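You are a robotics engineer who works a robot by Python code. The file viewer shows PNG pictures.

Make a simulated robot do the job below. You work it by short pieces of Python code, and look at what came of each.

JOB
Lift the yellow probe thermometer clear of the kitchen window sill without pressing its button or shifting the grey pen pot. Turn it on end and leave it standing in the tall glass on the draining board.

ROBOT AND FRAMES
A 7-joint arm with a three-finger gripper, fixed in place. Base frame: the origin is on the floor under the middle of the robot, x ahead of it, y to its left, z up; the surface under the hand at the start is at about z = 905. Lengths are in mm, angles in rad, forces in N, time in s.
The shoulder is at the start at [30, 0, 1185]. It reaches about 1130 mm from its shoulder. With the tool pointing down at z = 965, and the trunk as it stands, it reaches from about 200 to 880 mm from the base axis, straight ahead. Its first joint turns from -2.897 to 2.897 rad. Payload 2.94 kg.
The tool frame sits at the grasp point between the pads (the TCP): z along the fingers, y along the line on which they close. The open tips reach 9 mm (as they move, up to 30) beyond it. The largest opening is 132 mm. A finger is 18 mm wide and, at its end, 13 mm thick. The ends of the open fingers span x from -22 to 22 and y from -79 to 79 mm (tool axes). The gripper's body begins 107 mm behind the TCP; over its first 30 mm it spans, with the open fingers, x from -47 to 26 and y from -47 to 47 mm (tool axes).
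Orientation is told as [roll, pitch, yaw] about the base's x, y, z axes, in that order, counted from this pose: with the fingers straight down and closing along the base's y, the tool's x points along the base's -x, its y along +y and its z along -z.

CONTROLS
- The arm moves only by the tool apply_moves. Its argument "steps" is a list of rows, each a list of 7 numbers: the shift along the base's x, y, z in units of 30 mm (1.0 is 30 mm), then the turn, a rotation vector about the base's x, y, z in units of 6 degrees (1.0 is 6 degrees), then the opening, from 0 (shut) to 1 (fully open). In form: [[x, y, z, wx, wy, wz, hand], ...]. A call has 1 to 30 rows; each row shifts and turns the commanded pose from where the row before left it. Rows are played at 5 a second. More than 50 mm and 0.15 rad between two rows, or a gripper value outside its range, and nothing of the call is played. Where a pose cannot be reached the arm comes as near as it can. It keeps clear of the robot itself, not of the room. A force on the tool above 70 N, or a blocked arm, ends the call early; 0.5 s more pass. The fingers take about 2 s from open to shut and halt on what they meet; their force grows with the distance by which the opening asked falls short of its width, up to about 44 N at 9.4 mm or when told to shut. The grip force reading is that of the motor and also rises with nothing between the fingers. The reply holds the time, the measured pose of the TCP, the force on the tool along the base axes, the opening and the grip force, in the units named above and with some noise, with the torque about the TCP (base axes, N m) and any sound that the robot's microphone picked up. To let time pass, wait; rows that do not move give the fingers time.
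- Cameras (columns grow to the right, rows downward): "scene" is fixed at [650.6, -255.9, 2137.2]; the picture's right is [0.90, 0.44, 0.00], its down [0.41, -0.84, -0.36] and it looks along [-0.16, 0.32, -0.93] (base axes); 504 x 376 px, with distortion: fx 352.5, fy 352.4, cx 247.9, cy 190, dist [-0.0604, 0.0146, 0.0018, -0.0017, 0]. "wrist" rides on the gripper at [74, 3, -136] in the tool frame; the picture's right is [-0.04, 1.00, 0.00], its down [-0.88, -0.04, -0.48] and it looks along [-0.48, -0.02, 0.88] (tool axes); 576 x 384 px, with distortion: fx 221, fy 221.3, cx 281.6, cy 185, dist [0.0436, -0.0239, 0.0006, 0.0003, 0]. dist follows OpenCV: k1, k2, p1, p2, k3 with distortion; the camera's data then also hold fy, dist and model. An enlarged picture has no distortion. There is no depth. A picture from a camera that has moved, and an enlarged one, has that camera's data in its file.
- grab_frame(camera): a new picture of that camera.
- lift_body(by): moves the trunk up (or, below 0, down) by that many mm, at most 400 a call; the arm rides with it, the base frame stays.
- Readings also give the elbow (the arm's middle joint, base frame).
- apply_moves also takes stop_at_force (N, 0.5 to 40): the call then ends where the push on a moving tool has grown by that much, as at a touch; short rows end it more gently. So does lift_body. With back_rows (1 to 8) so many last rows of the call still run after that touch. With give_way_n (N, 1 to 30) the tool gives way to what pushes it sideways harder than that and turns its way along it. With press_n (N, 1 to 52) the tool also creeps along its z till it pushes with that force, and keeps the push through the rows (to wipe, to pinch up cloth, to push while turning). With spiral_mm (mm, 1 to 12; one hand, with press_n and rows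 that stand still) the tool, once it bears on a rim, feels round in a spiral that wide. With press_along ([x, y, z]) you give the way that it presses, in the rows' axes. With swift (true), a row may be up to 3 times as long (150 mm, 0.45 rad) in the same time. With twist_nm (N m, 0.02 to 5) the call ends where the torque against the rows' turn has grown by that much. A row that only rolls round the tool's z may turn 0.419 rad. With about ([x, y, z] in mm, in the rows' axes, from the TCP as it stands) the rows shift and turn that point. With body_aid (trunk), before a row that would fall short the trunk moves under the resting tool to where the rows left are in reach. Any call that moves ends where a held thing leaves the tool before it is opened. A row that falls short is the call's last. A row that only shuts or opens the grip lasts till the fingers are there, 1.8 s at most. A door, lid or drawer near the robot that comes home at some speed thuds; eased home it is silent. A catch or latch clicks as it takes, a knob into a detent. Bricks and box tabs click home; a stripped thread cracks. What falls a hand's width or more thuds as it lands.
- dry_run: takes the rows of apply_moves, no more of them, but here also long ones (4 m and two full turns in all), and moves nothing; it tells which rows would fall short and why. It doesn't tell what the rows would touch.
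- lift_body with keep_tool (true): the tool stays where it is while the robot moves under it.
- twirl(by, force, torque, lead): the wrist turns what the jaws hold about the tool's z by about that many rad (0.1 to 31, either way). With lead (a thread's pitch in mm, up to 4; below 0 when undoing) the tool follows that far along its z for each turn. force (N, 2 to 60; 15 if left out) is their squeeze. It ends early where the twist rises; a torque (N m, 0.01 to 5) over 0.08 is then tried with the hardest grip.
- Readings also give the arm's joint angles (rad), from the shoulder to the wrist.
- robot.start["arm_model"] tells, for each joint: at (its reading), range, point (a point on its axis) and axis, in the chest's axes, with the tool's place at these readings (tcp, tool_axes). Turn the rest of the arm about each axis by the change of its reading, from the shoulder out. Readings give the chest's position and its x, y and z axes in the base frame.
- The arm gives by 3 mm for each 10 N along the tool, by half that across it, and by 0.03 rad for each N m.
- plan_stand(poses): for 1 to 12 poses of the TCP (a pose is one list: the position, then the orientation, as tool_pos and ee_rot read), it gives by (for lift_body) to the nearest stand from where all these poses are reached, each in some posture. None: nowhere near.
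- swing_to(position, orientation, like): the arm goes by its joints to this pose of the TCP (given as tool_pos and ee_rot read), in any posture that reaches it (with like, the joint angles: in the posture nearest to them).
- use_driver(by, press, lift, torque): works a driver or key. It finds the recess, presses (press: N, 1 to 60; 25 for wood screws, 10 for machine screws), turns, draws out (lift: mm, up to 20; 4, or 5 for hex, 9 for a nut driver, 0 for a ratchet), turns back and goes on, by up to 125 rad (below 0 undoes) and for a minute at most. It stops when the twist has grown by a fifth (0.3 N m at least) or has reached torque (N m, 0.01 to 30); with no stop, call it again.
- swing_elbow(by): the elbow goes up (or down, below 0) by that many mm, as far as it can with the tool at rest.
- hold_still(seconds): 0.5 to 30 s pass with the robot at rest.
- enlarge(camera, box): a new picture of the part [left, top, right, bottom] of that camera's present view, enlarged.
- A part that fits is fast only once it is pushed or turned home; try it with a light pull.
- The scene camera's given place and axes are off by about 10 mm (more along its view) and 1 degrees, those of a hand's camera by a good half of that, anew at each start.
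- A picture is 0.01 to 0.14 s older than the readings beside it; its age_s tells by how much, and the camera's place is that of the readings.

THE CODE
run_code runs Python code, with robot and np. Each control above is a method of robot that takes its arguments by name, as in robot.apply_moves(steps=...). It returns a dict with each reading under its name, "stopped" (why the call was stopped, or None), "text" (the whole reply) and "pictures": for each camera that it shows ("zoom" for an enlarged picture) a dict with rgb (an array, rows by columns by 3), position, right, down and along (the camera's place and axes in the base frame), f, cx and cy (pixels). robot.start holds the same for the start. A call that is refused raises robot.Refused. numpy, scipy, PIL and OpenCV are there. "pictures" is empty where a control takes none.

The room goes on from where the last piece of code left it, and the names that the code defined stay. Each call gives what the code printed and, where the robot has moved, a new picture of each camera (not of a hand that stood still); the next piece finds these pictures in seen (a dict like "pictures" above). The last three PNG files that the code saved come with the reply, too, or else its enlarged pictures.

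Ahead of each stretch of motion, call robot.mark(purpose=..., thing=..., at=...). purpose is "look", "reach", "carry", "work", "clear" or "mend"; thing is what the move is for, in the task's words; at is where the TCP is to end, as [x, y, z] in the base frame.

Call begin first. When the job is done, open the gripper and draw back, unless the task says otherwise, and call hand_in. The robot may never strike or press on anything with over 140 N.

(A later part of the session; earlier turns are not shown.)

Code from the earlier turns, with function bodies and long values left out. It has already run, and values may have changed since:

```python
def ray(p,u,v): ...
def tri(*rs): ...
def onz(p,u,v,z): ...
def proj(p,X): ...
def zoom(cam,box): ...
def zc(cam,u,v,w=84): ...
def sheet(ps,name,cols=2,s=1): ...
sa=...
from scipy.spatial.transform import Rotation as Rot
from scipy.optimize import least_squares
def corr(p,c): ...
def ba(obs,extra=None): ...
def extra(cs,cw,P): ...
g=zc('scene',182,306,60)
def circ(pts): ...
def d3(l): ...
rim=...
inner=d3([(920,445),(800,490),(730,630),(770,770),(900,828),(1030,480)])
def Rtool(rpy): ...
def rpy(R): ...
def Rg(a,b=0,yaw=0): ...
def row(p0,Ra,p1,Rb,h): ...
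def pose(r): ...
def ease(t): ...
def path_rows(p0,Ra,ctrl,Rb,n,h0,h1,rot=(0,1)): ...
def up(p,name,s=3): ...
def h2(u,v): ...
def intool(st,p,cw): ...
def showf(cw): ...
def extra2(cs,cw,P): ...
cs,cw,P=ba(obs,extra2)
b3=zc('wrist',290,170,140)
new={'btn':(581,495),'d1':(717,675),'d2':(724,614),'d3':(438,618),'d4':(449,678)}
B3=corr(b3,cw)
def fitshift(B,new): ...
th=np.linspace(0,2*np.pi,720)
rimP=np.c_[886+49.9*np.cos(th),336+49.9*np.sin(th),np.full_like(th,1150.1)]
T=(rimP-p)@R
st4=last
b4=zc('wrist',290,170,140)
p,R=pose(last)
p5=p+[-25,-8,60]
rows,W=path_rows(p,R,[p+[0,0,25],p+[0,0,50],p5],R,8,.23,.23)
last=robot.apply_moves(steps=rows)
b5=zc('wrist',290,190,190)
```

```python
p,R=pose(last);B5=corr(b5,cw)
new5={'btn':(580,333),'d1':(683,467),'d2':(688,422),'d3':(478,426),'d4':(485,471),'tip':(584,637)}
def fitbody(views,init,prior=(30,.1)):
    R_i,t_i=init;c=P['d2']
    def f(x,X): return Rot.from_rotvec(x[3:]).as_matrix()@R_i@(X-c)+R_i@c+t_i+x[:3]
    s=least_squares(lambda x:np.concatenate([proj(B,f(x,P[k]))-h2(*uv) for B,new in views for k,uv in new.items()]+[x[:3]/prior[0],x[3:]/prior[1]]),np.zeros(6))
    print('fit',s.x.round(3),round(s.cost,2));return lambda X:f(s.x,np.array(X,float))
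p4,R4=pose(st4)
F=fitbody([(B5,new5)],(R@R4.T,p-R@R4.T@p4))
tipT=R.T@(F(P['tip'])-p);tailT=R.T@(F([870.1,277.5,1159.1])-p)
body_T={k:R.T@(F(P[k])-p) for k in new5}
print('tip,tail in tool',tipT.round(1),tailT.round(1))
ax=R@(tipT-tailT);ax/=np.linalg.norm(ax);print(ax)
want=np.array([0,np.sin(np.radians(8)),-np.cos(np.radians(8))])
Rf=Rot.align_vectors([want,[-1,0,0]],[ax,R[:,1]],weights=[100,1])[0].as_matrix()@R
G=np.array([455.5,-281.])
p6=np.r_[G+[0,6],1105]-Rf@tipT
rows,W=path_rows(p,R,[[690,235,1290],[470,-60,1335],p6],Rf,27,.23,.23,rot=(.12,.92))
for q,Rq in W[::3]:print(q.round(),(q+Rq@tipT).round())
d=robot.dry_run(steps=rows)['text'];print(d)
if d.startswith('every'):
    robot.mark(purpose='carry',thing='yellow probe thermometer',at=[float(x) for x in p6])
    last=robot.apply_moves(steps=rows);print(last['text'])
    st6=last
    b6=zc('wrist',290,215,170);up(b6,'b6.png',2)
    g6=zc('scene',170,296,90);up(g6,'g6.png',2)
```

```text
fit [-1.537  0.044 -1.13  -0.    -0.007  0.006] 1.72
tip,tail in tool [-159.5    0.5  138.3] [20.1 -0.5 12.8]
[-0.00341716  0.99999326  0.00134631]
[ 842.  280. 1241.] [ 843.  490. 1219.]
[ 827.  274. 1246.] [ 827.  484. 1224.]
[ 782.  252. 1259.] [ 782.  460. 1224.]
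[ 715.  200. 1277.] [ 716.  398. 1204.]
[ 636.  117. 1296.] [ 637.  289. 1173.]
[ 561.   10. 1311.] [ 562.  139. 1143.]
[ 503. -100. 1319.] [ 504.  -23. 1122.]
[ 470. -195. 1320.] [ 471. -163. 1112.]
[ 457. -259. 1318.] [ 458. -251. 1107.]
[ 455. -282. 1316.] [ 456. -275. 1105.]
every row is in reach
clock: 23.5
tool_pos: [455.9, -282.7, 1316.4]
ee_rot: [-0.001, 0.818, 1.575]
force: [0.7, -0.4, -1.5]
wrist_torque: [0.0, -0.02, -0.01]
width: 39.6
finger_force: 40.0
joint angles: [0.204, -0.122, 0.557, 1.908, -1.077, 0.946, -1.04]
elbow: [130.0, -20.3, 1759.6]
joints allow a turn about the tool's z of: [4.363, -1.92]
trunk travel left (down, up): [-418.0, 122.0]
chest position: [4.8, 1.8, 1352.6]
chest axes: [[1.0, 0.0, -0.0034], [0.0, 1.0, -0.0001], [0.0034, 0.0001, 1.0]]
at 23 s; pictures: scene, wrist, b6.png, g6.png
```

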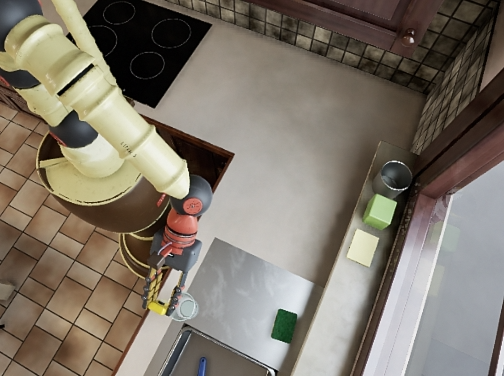

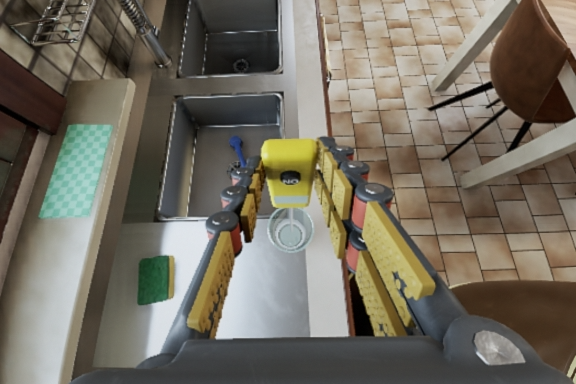

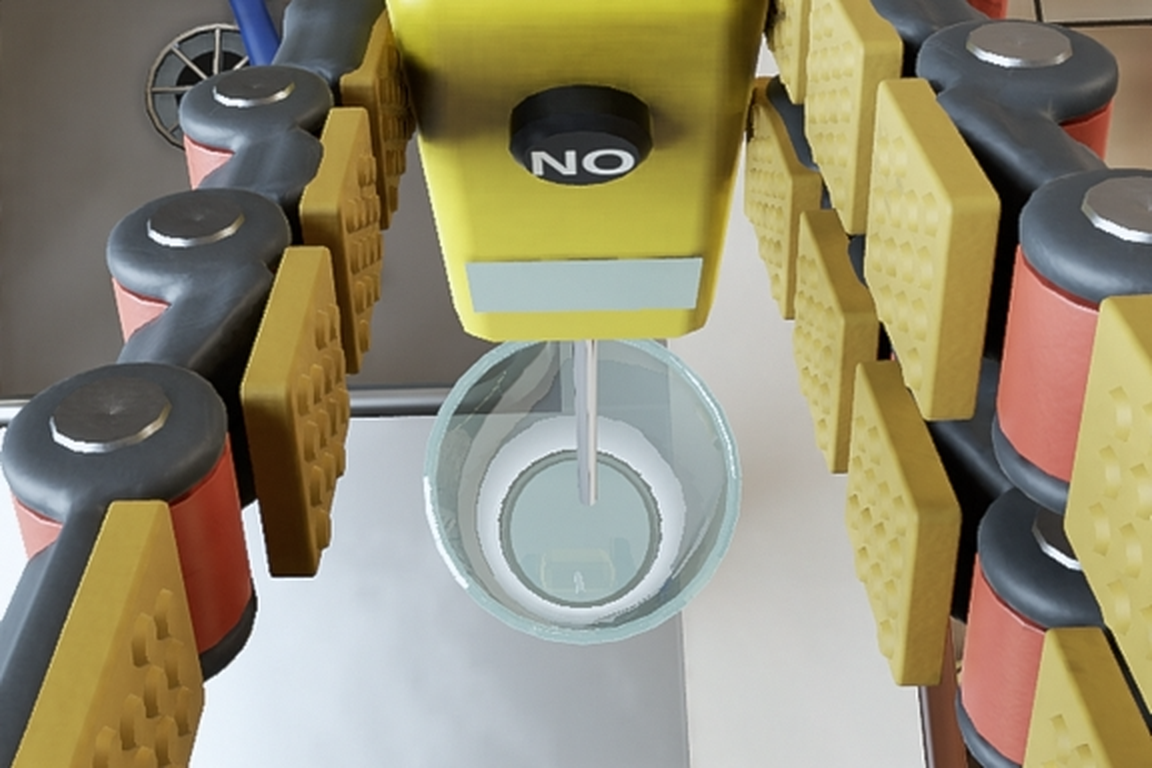

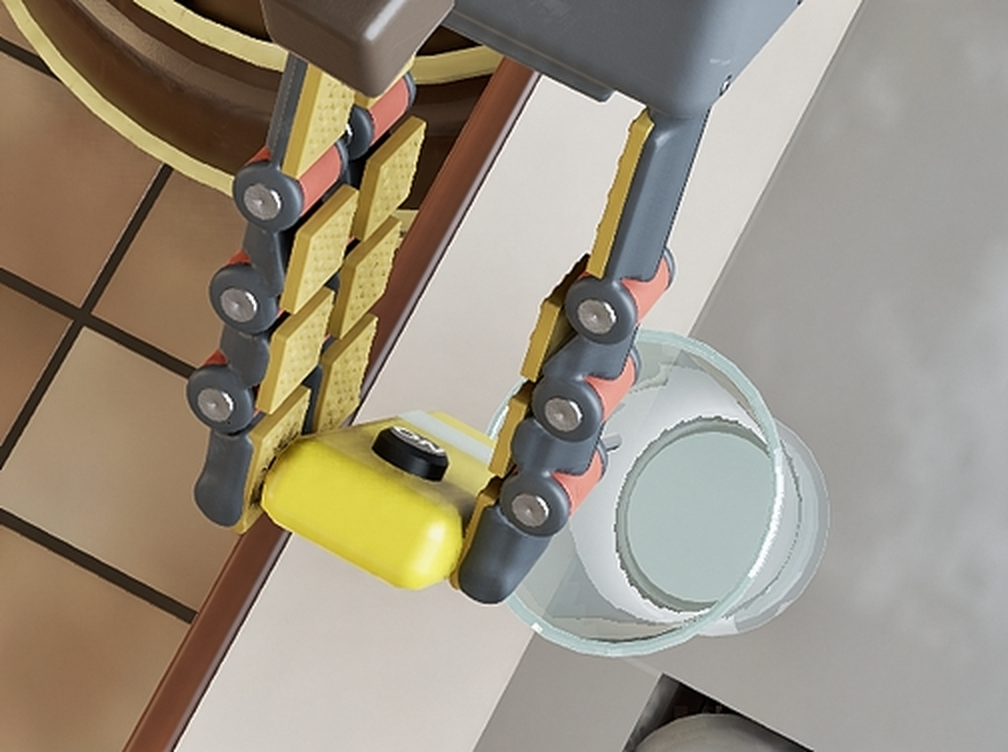

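```python
p,R=pose(last);B6=corr(b6,cw);G6=corr(g6,cs);gg=corr(g,cs)
print('tip model',(p+R@tipT).round(1),'seen',tri(ray(B6,*h2(589,500)),ray(G6,*h2(617,440))))
rim6=[h2(*q) for q in [(492,347),(445,400),(423,480),(436,555),(490,618),(580,644),(670,618),(725,555),(741,485),(720,405),(668,349)]]
in6=[h2(*q) for q in [(510,530),(530,478),(625,474),(652,530),(632,582),(582,603),(531,582)]]
for z in (1050,1055,1060,1065,1070,1075):print(z,circ([onz(gg,*q,z) for q in rim]).tolist(),circ([onz(B6,*q,z) for q in rim6]).tolist())
for z in (910,915,920,925,930):print(z,circ([onz(gg,*q,z) for q in inner]).tolist(),circ([onz(B6,*q,z) for q in in6]).tolist())
pot6=zc('scene',392,165,90)
sheet([sa[3],pot6,{'rgb':((sa[3]['rgb'].astype(int)+pot6['rgb'])//2).astype(np.uint8)}],'pot.png',cols=3)
```

```text
tip model [ 455.5 -274.6 1105.4] seen (array([ 454.2, -275.6, 1113.3]), [0.3, 0.3])
1050 [450.8, -286.9, 41.8, 0.2] [455.8, -288.6, 43.1, 0.3]
1055 [451.8, -286.8, 41.6, 0.2] [455.8, -287.9, 42.6, 0.3]
1060 [452.7, -286.7, 41.4, 0.3] [455.8, -287.3, 42.0, 0.3]
1065 [453.6, -286.5, 41.2, 0.3] [455.9, -286.6, 41.5, 0.3]
1070 [454.5, -286.4, 41.0, 0.3] [455.9, -285.9, 41.0, 0.3]
1075 [455.4, -286.3, 40.8, 0.3] [455.9, -285.3, 40.5, 0.3]
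910 [450.9, -286.9, 24.6, 0.1] [455.4, -288.9, 25.5, 0.1]
915 [451.7, -286.8, 24.5, 0.1] [455.5, -288.4, 25.2, 0.1]
920 [452.5, -286.7, 24.4, 0.1] [455.5, -287.9, 25.0, 0.1]
925 [453.3, -286.6, 24.3, 0.1] [455.5, -287.4, 24.8, 0.1]
930 [454.1, -286.5, 24.2, 0.1] [455.5, -286.9, 24.6, 0.1]
at 23 s; pictures: pot.png
```

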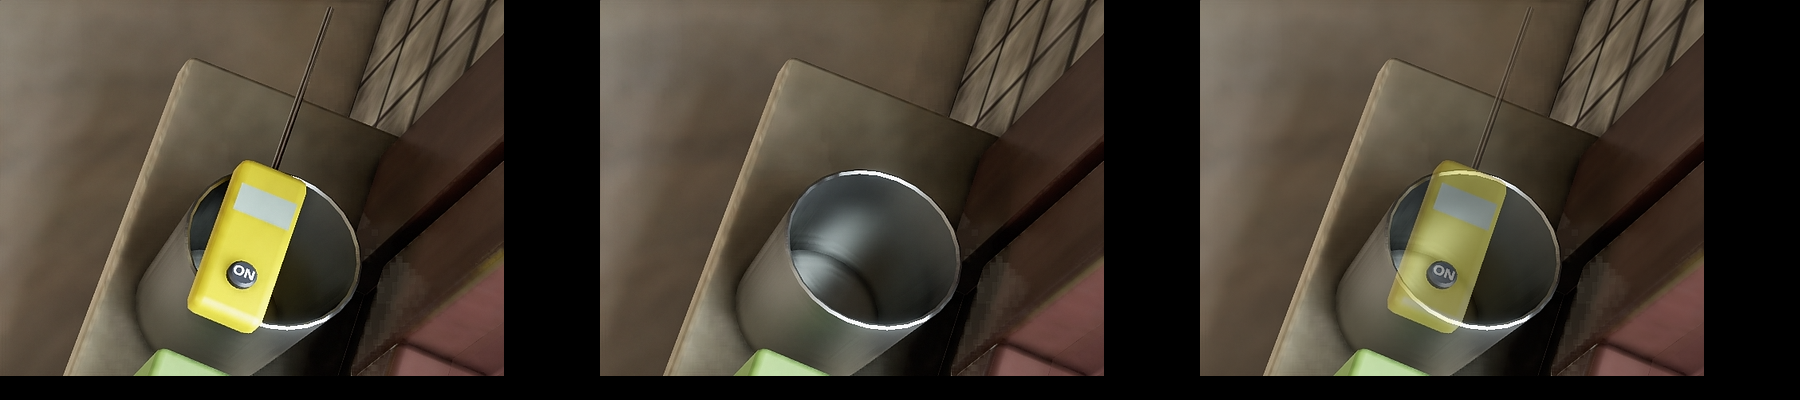

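```python
p,R=pose(last)
p7=np.array([455.7,-287.5,938])-R@tipT
robot.mark(purpose='carry',thing='yellow probe thermometer',at=[float(x) for x in p7-[0,0,16]])
rows,W=path_rows(p,R,[p7+[0,0,90],p7],R,13,.23,.23)
d=robot.dry_run(steps=rows)['text'];print(d)
if d.startswith('every'):
    last=robot.apply_moves(steps=rows);print(last['text'])
    p,R=pose(last);print('tip',(p+R@tipT).round(1))
    if not last['stopped'] and np.linalg.norm(last['force'])<3:
        last=robot.apply_moves(steps=[[0,0,-1.2/30,0,0,0,.23]]*23,stop_at_force=2.5);print(last['text'])
        p,R=pose(last);print('tip',(p+R@tipT).round(1))
st7=last
b7=zc('wrist',290,190,190);up(b7,'b7.png',2)
g7=zc('scene',178,302,90);up(g7,'g7.png',2)
```

```text
every row is in reach
clock: 26.3
tool_pos: [453.5, -295.4, 1150.4]
ee_rot: [0.0, 0.819, 1.572]
force: [0.6, -0.5, -0.8]
wrist_torque: [0.0, -0.02, 0.01]
width: 39.6
finger_force: 40.3
joint angles: [0.234, 0.063, 0.808, 1.817, -1.372, 0.808, -0.623]
elbow: [236.2, -47.6, 1686.6]
joints allow a turn about the tool's z of: [4.014, -2.443]
trunk travel left (down, up): [-418.0, 122.0]
chest position: [5.4, -0.6, 1351.0]
chest axes: [[1.0, 0.0, -0.0039], [0.0, 1.0, 0.0002], [0.0039, -0.0002, 1.0]]
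tip [ 453.  -287.5  939.4]
clock: 30.6
tool_pos: [454.7, -294.1, 1128.3]
ee_rot: [0.0, 0.817, 1.574]
force: [-0.2, 0.6, -0.6]
wrist_torque: [0.04, 0.02, 0.03]
width: 39.6
finger_force: 40.5
joint angles: [0.232, 0.094, 0.838, 1.791, -1.401, 0.803, -0.578]
elbow: [249.2, -53.2, 1674.9]
joints allow a turn about the tool's z of: [3.84, -2.618]
trunk travel left (down, up): [-416.0, 124.0]
chest position: [5.4, -0.4, 1351.0]
chest axes: [[1.0, 0.0, -0.0039], [0.0, 1.0, 0.0001], [0.0039, -0.0001, 1.0]]
stopped in row 19: the force on the tool changed by as much as was asked; the commanded pose now lies on the row's line, as far along as the tool got
tip [ 454.1 -285.7  917.3]
at 31 s; pictures: scene, wrist, b7.png, g7.png
```

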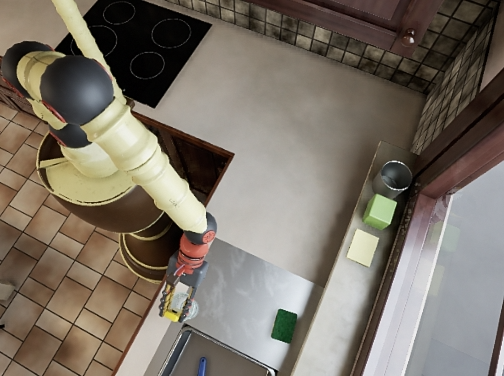

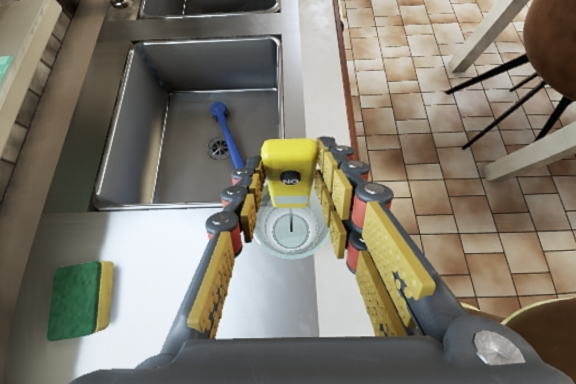

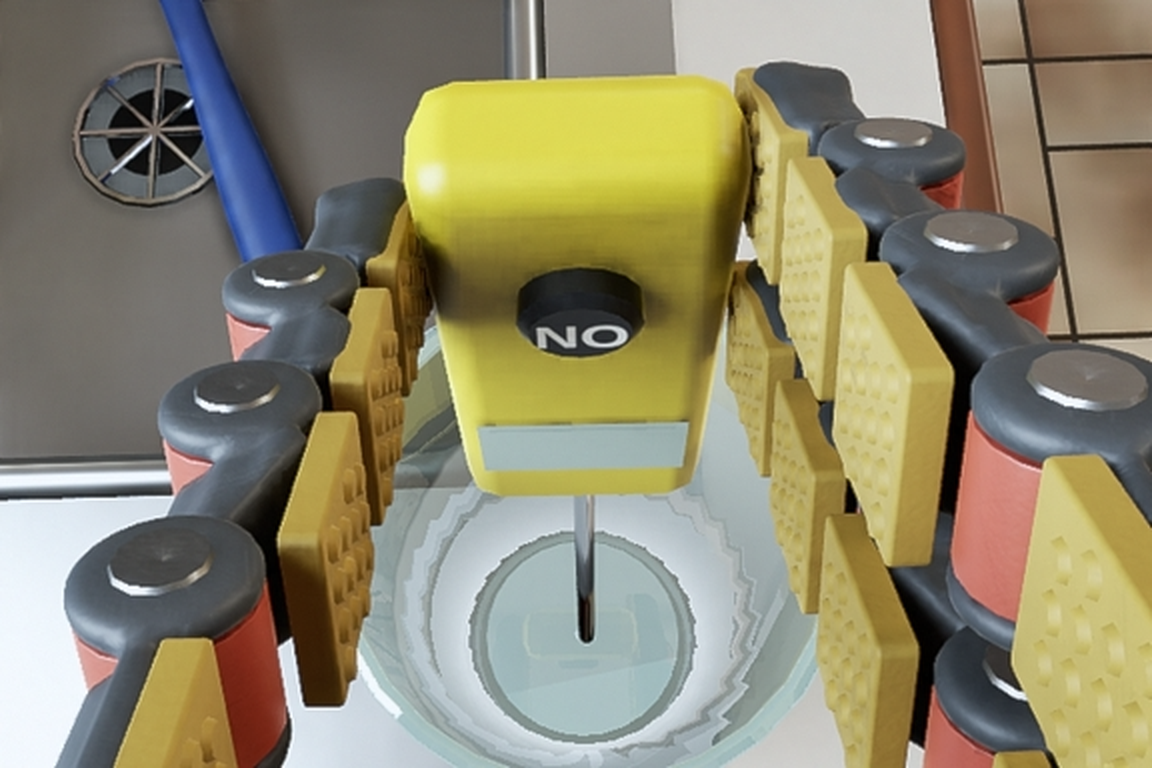

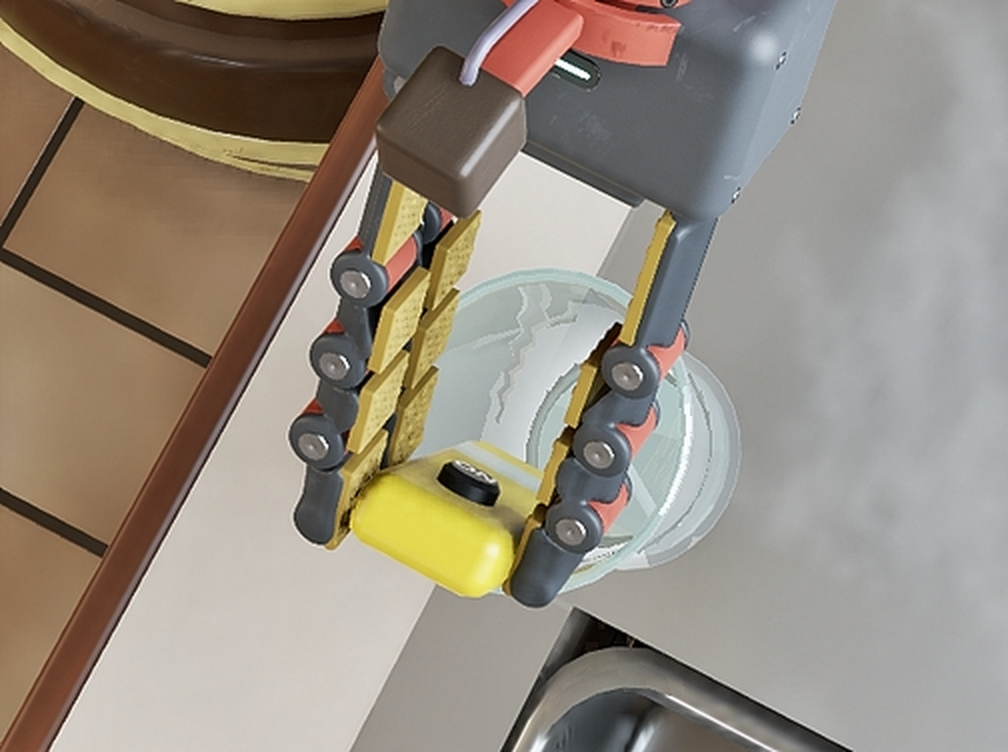

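```python
p,R=pose(last)
last=robot.apply_moves(steps=[[0,0,0,0.1,0,0,.23]]*2,about=[float(x) for x in R@tipT]);print(last['text'])
p,R=pose(last)
p8=p-110*R[:,2]+[0,0,25]
robot.mark(purpose='clear',thing='yellow probe thermometer',at=[float(x) for x in p8])
last=robot.apply_moves(steps=[[0,0,0,0,0,0,.33],[0,0,0,0,0,0,.55]]);print(last['text'])
b8=zc('wrist',290,190,190);up(b8,'b8.png',2)
g8=zc('scene',178,302,90);up(g8,'g8.png',2)
```

```text
clock: 31.5
tool_pos: [456.6, -298.9, 1127.7]
ee_rot: [-0.002, 0.801, 1.571]
force: [-0.4, -0.2, 2.0]
wrist_torque: [0.03, 0.06, -0.02]
width: 39.6
finger_force: 40.2
joint angles: [0.248, 0.096, 0.829, 1.792, -1.395, 0.784, -0.595]
elbow: [246.5, -56.7, 1677.5]
joints allow a turn about the tool's z of: [4.014, -2.618]
trunk travel left (down, up): [-416.0, 124.0]
chest position: [5.1, -0.2, 1351.0]
chest axes: [[1.0, 0.0, -0.0037], [0.0, 1.0, 0.0], [0.0037, 0.0, 1.0]]
clock: 33.2
tool_pos: [455.0, -299.7, 1127.7]
ee_rot: [0.0, 0.798, 1.573]
force: [0.5, 0.7, -0.3]
mean force: [-0.07, 0.41, 0.38]
wrist_torque: [0.02, 0.02, 0.02]
width: 73.0
finger_force: 0.0
joint angles: [0.251, 0.098, 0.829, 1.791, -1.396, 0.782, -0.599]
elbow: [247.5, -52.6, 1679.5]
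joints allow a turn about the tool's z of: [4.014, -2.618]
trunk travel left (down, up): [-416.0, 124.0]
chest position: [5.2, -0.6, 1351.0]
chest axes: [[1.0, 0.0, -0.0038], [0.0, 1.0, 0.0002], [0.0038, -0.0002, 1.0]]
at 33 s; pictures: scene, wrist, b8.png, g8.png
```

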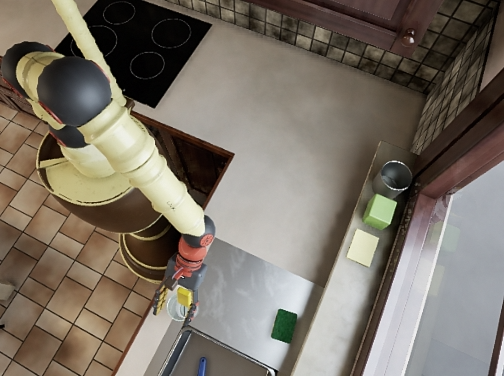

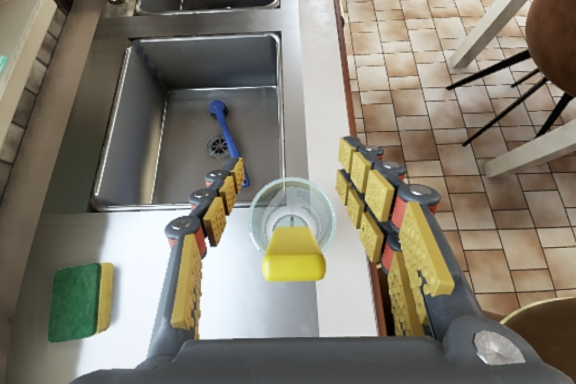

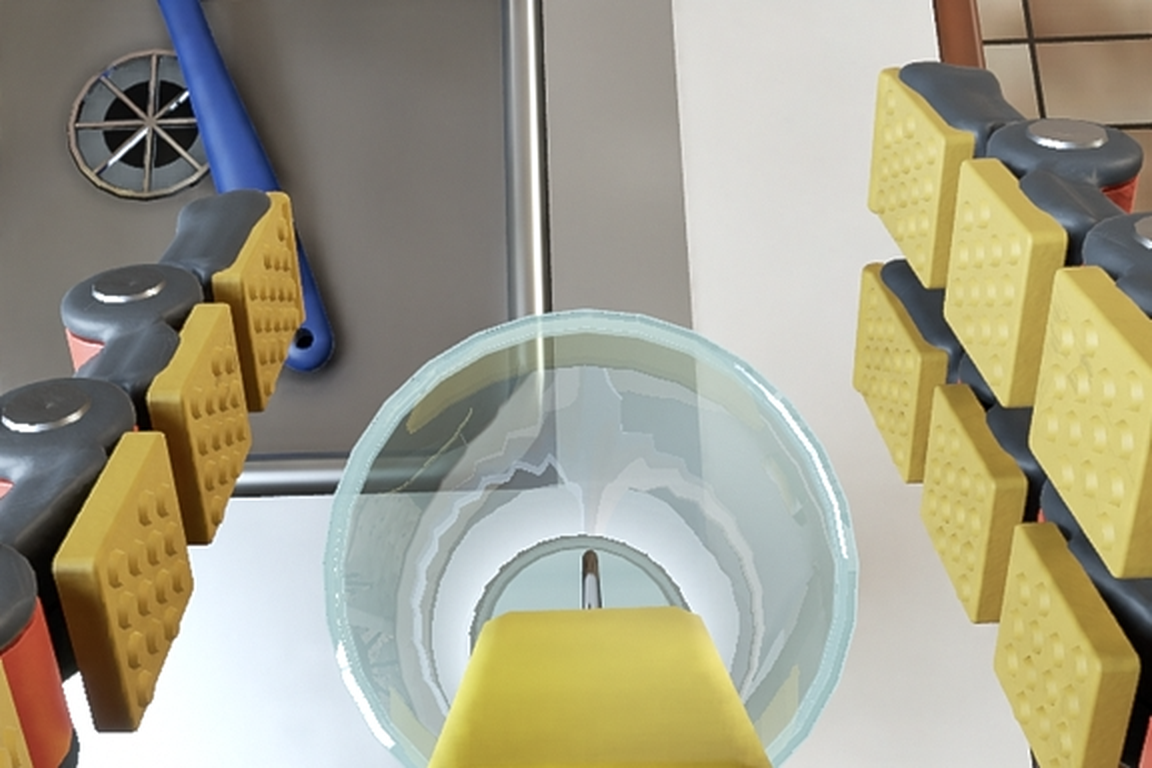

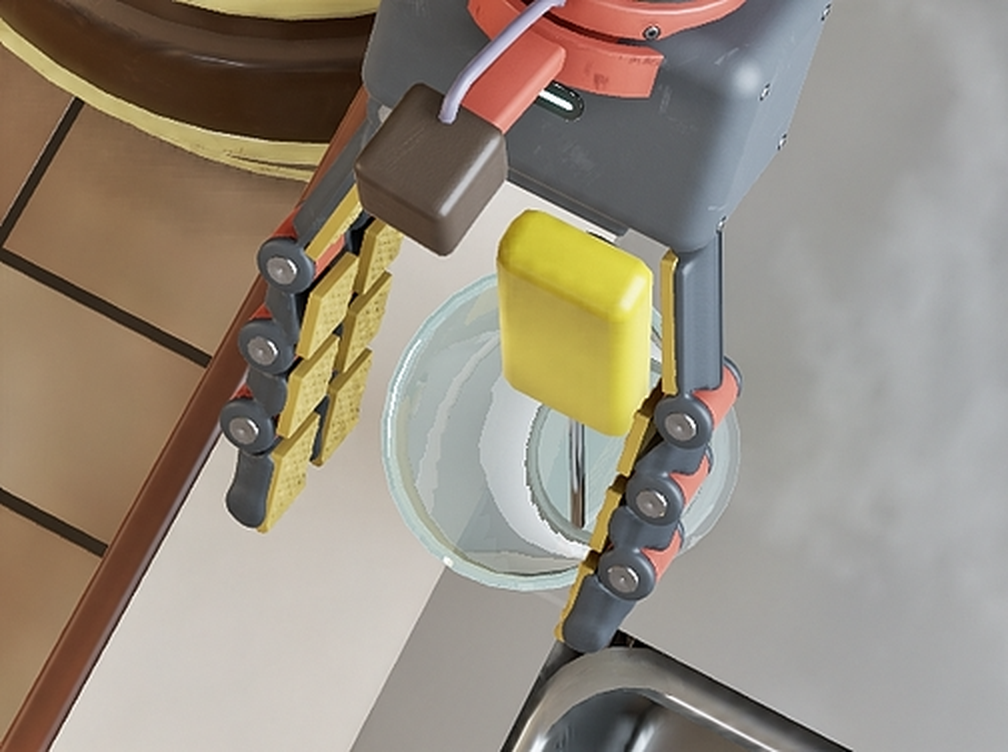

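```python
p,R=pose(last)
p8=p+[0,105,150]
robot.mark(purpose='clear',thing='yellow probe thermometer',at=[float(x) for x in p8])
rows,W=path_rows(p,R,[p+[0,10,80],p8],R,10,.55,.8)
last=robot.apply_moves(steps=rows);print(last['text'])
g9=zc('scene',182,306,60)
pot9=zc('scene',392,165,90)
w9=robot.grab_frame(camera='wrist')['pictures']['wrist']
uv=proj(corr(w9,cw),[455,-270,1050])
b9=zc('wrist',uv[0],uv[1],130);up(b9,'b9.png',2)
sheet([g,g9,sa[3],pot9],'cmp.png')
```

```text
clock: 35.8
tool_pos: [455.1, -194.2, 1278.8]
ee_rot: [0.0, 0.8, 1.575]
force: [-0.9, 0.0, -0.2]
wrist_torque: [-0.03, 0.0, 0.02]
width: 106.1
finger_force: 0.1
joint angles: [0.005, -0.106, 0.595, 1.941, -1.012, 1.007, -0.878]
elbow: [147.0, -0.7, 1751.8]
joints allow a turn about the tool's z of: [4.189, -2.094]
trunk travel left (down, up): [-416.0, 124.0]
chest position: [4.5, 0.3, 1351.9]
chest axes: [[1.0, 0.0, -0.0033], [0.0, 1.0, -0.0005], [0.0033, 0.0005, 1.0]]
at 36 s; pictures: scene, wrist, b9.png, cmp.png
```

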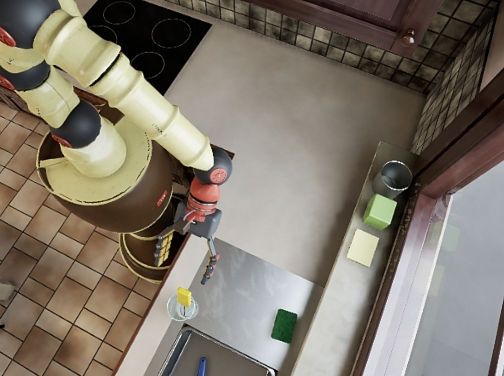

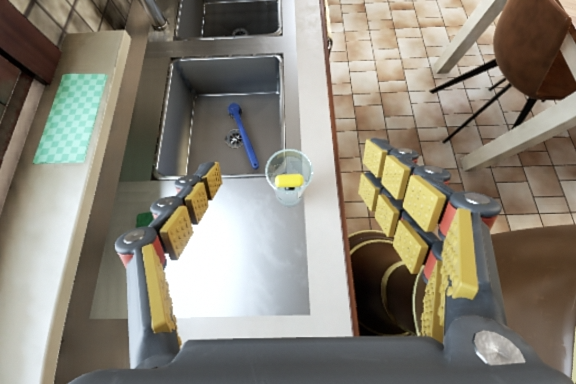

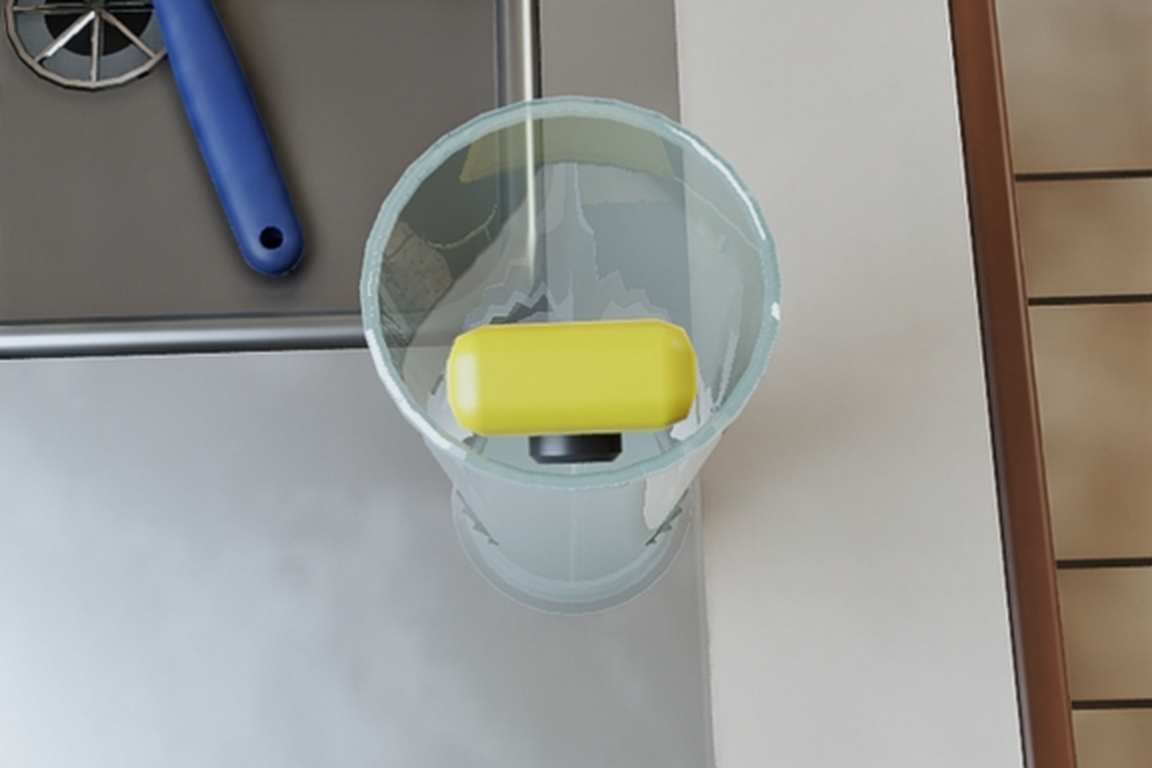

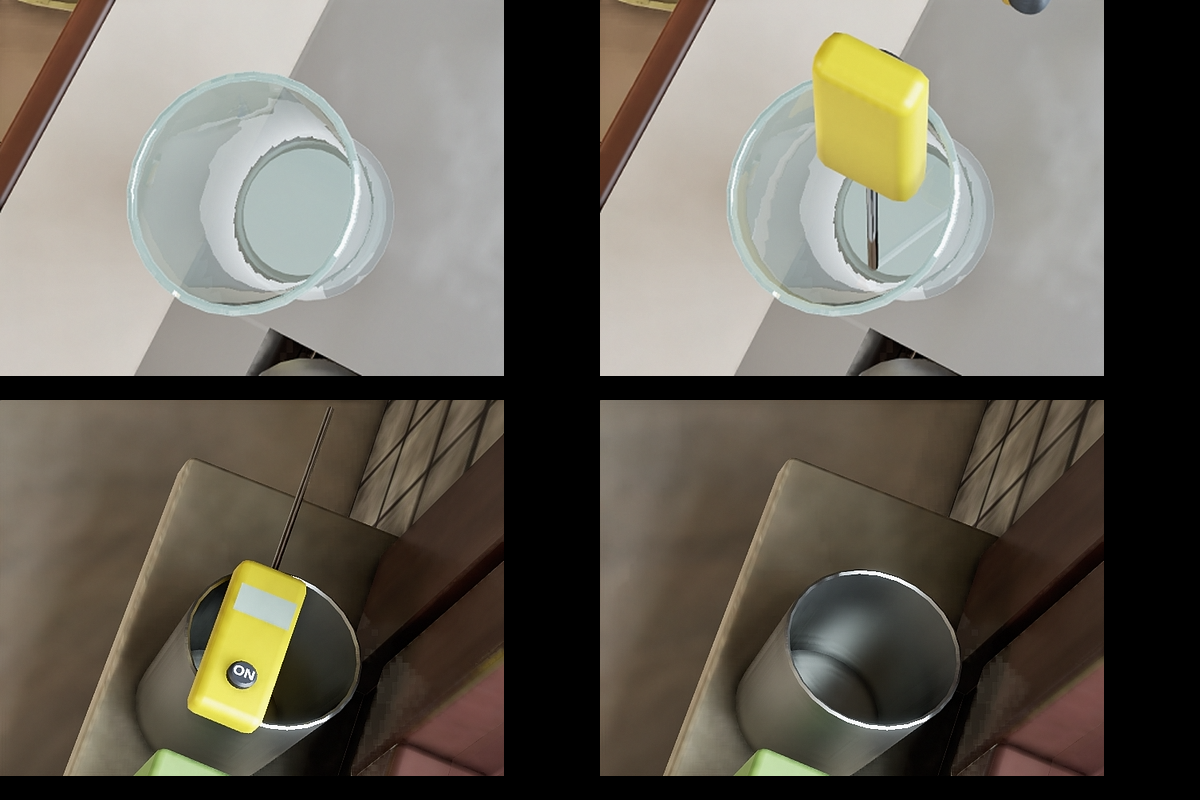

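```python
G9=corr(g9,cs);B9=corr(b9,cw);G8=corr(g8,cs)
tail=tri(ray(G9,274,66),ray(B9,*h2(572,378)));tip=onz(G9,273,266,917)
v=tail[0]-tip;print(tail,tip,'length',np.linalg.norm(v).round(1),'lean deg',np.degrees(np.arccos(v[2]/np.linalg.norm(v))).round(1),'button z',(tip+v/np.linalg.norm(v)*195)[2].round())
print('same points in the picture before the retreat',proj(G8,tail[0])*2,proj(G8,tip)*2)
```

```text
(array([ 456.5, -244.9, 1133.9]), [0.6, 0.6]) [ 450.9 -310.1  917. ] length 226.6 lean deg 16.8 button z 1104.0
same points in the picture before the retreat [582.0114518  254.39409699] [577.91338478 522.84827041]
at 36 s; pictures: none, as the robot has not moved
```

Request:
hand_in()

```text
Handed in.
```

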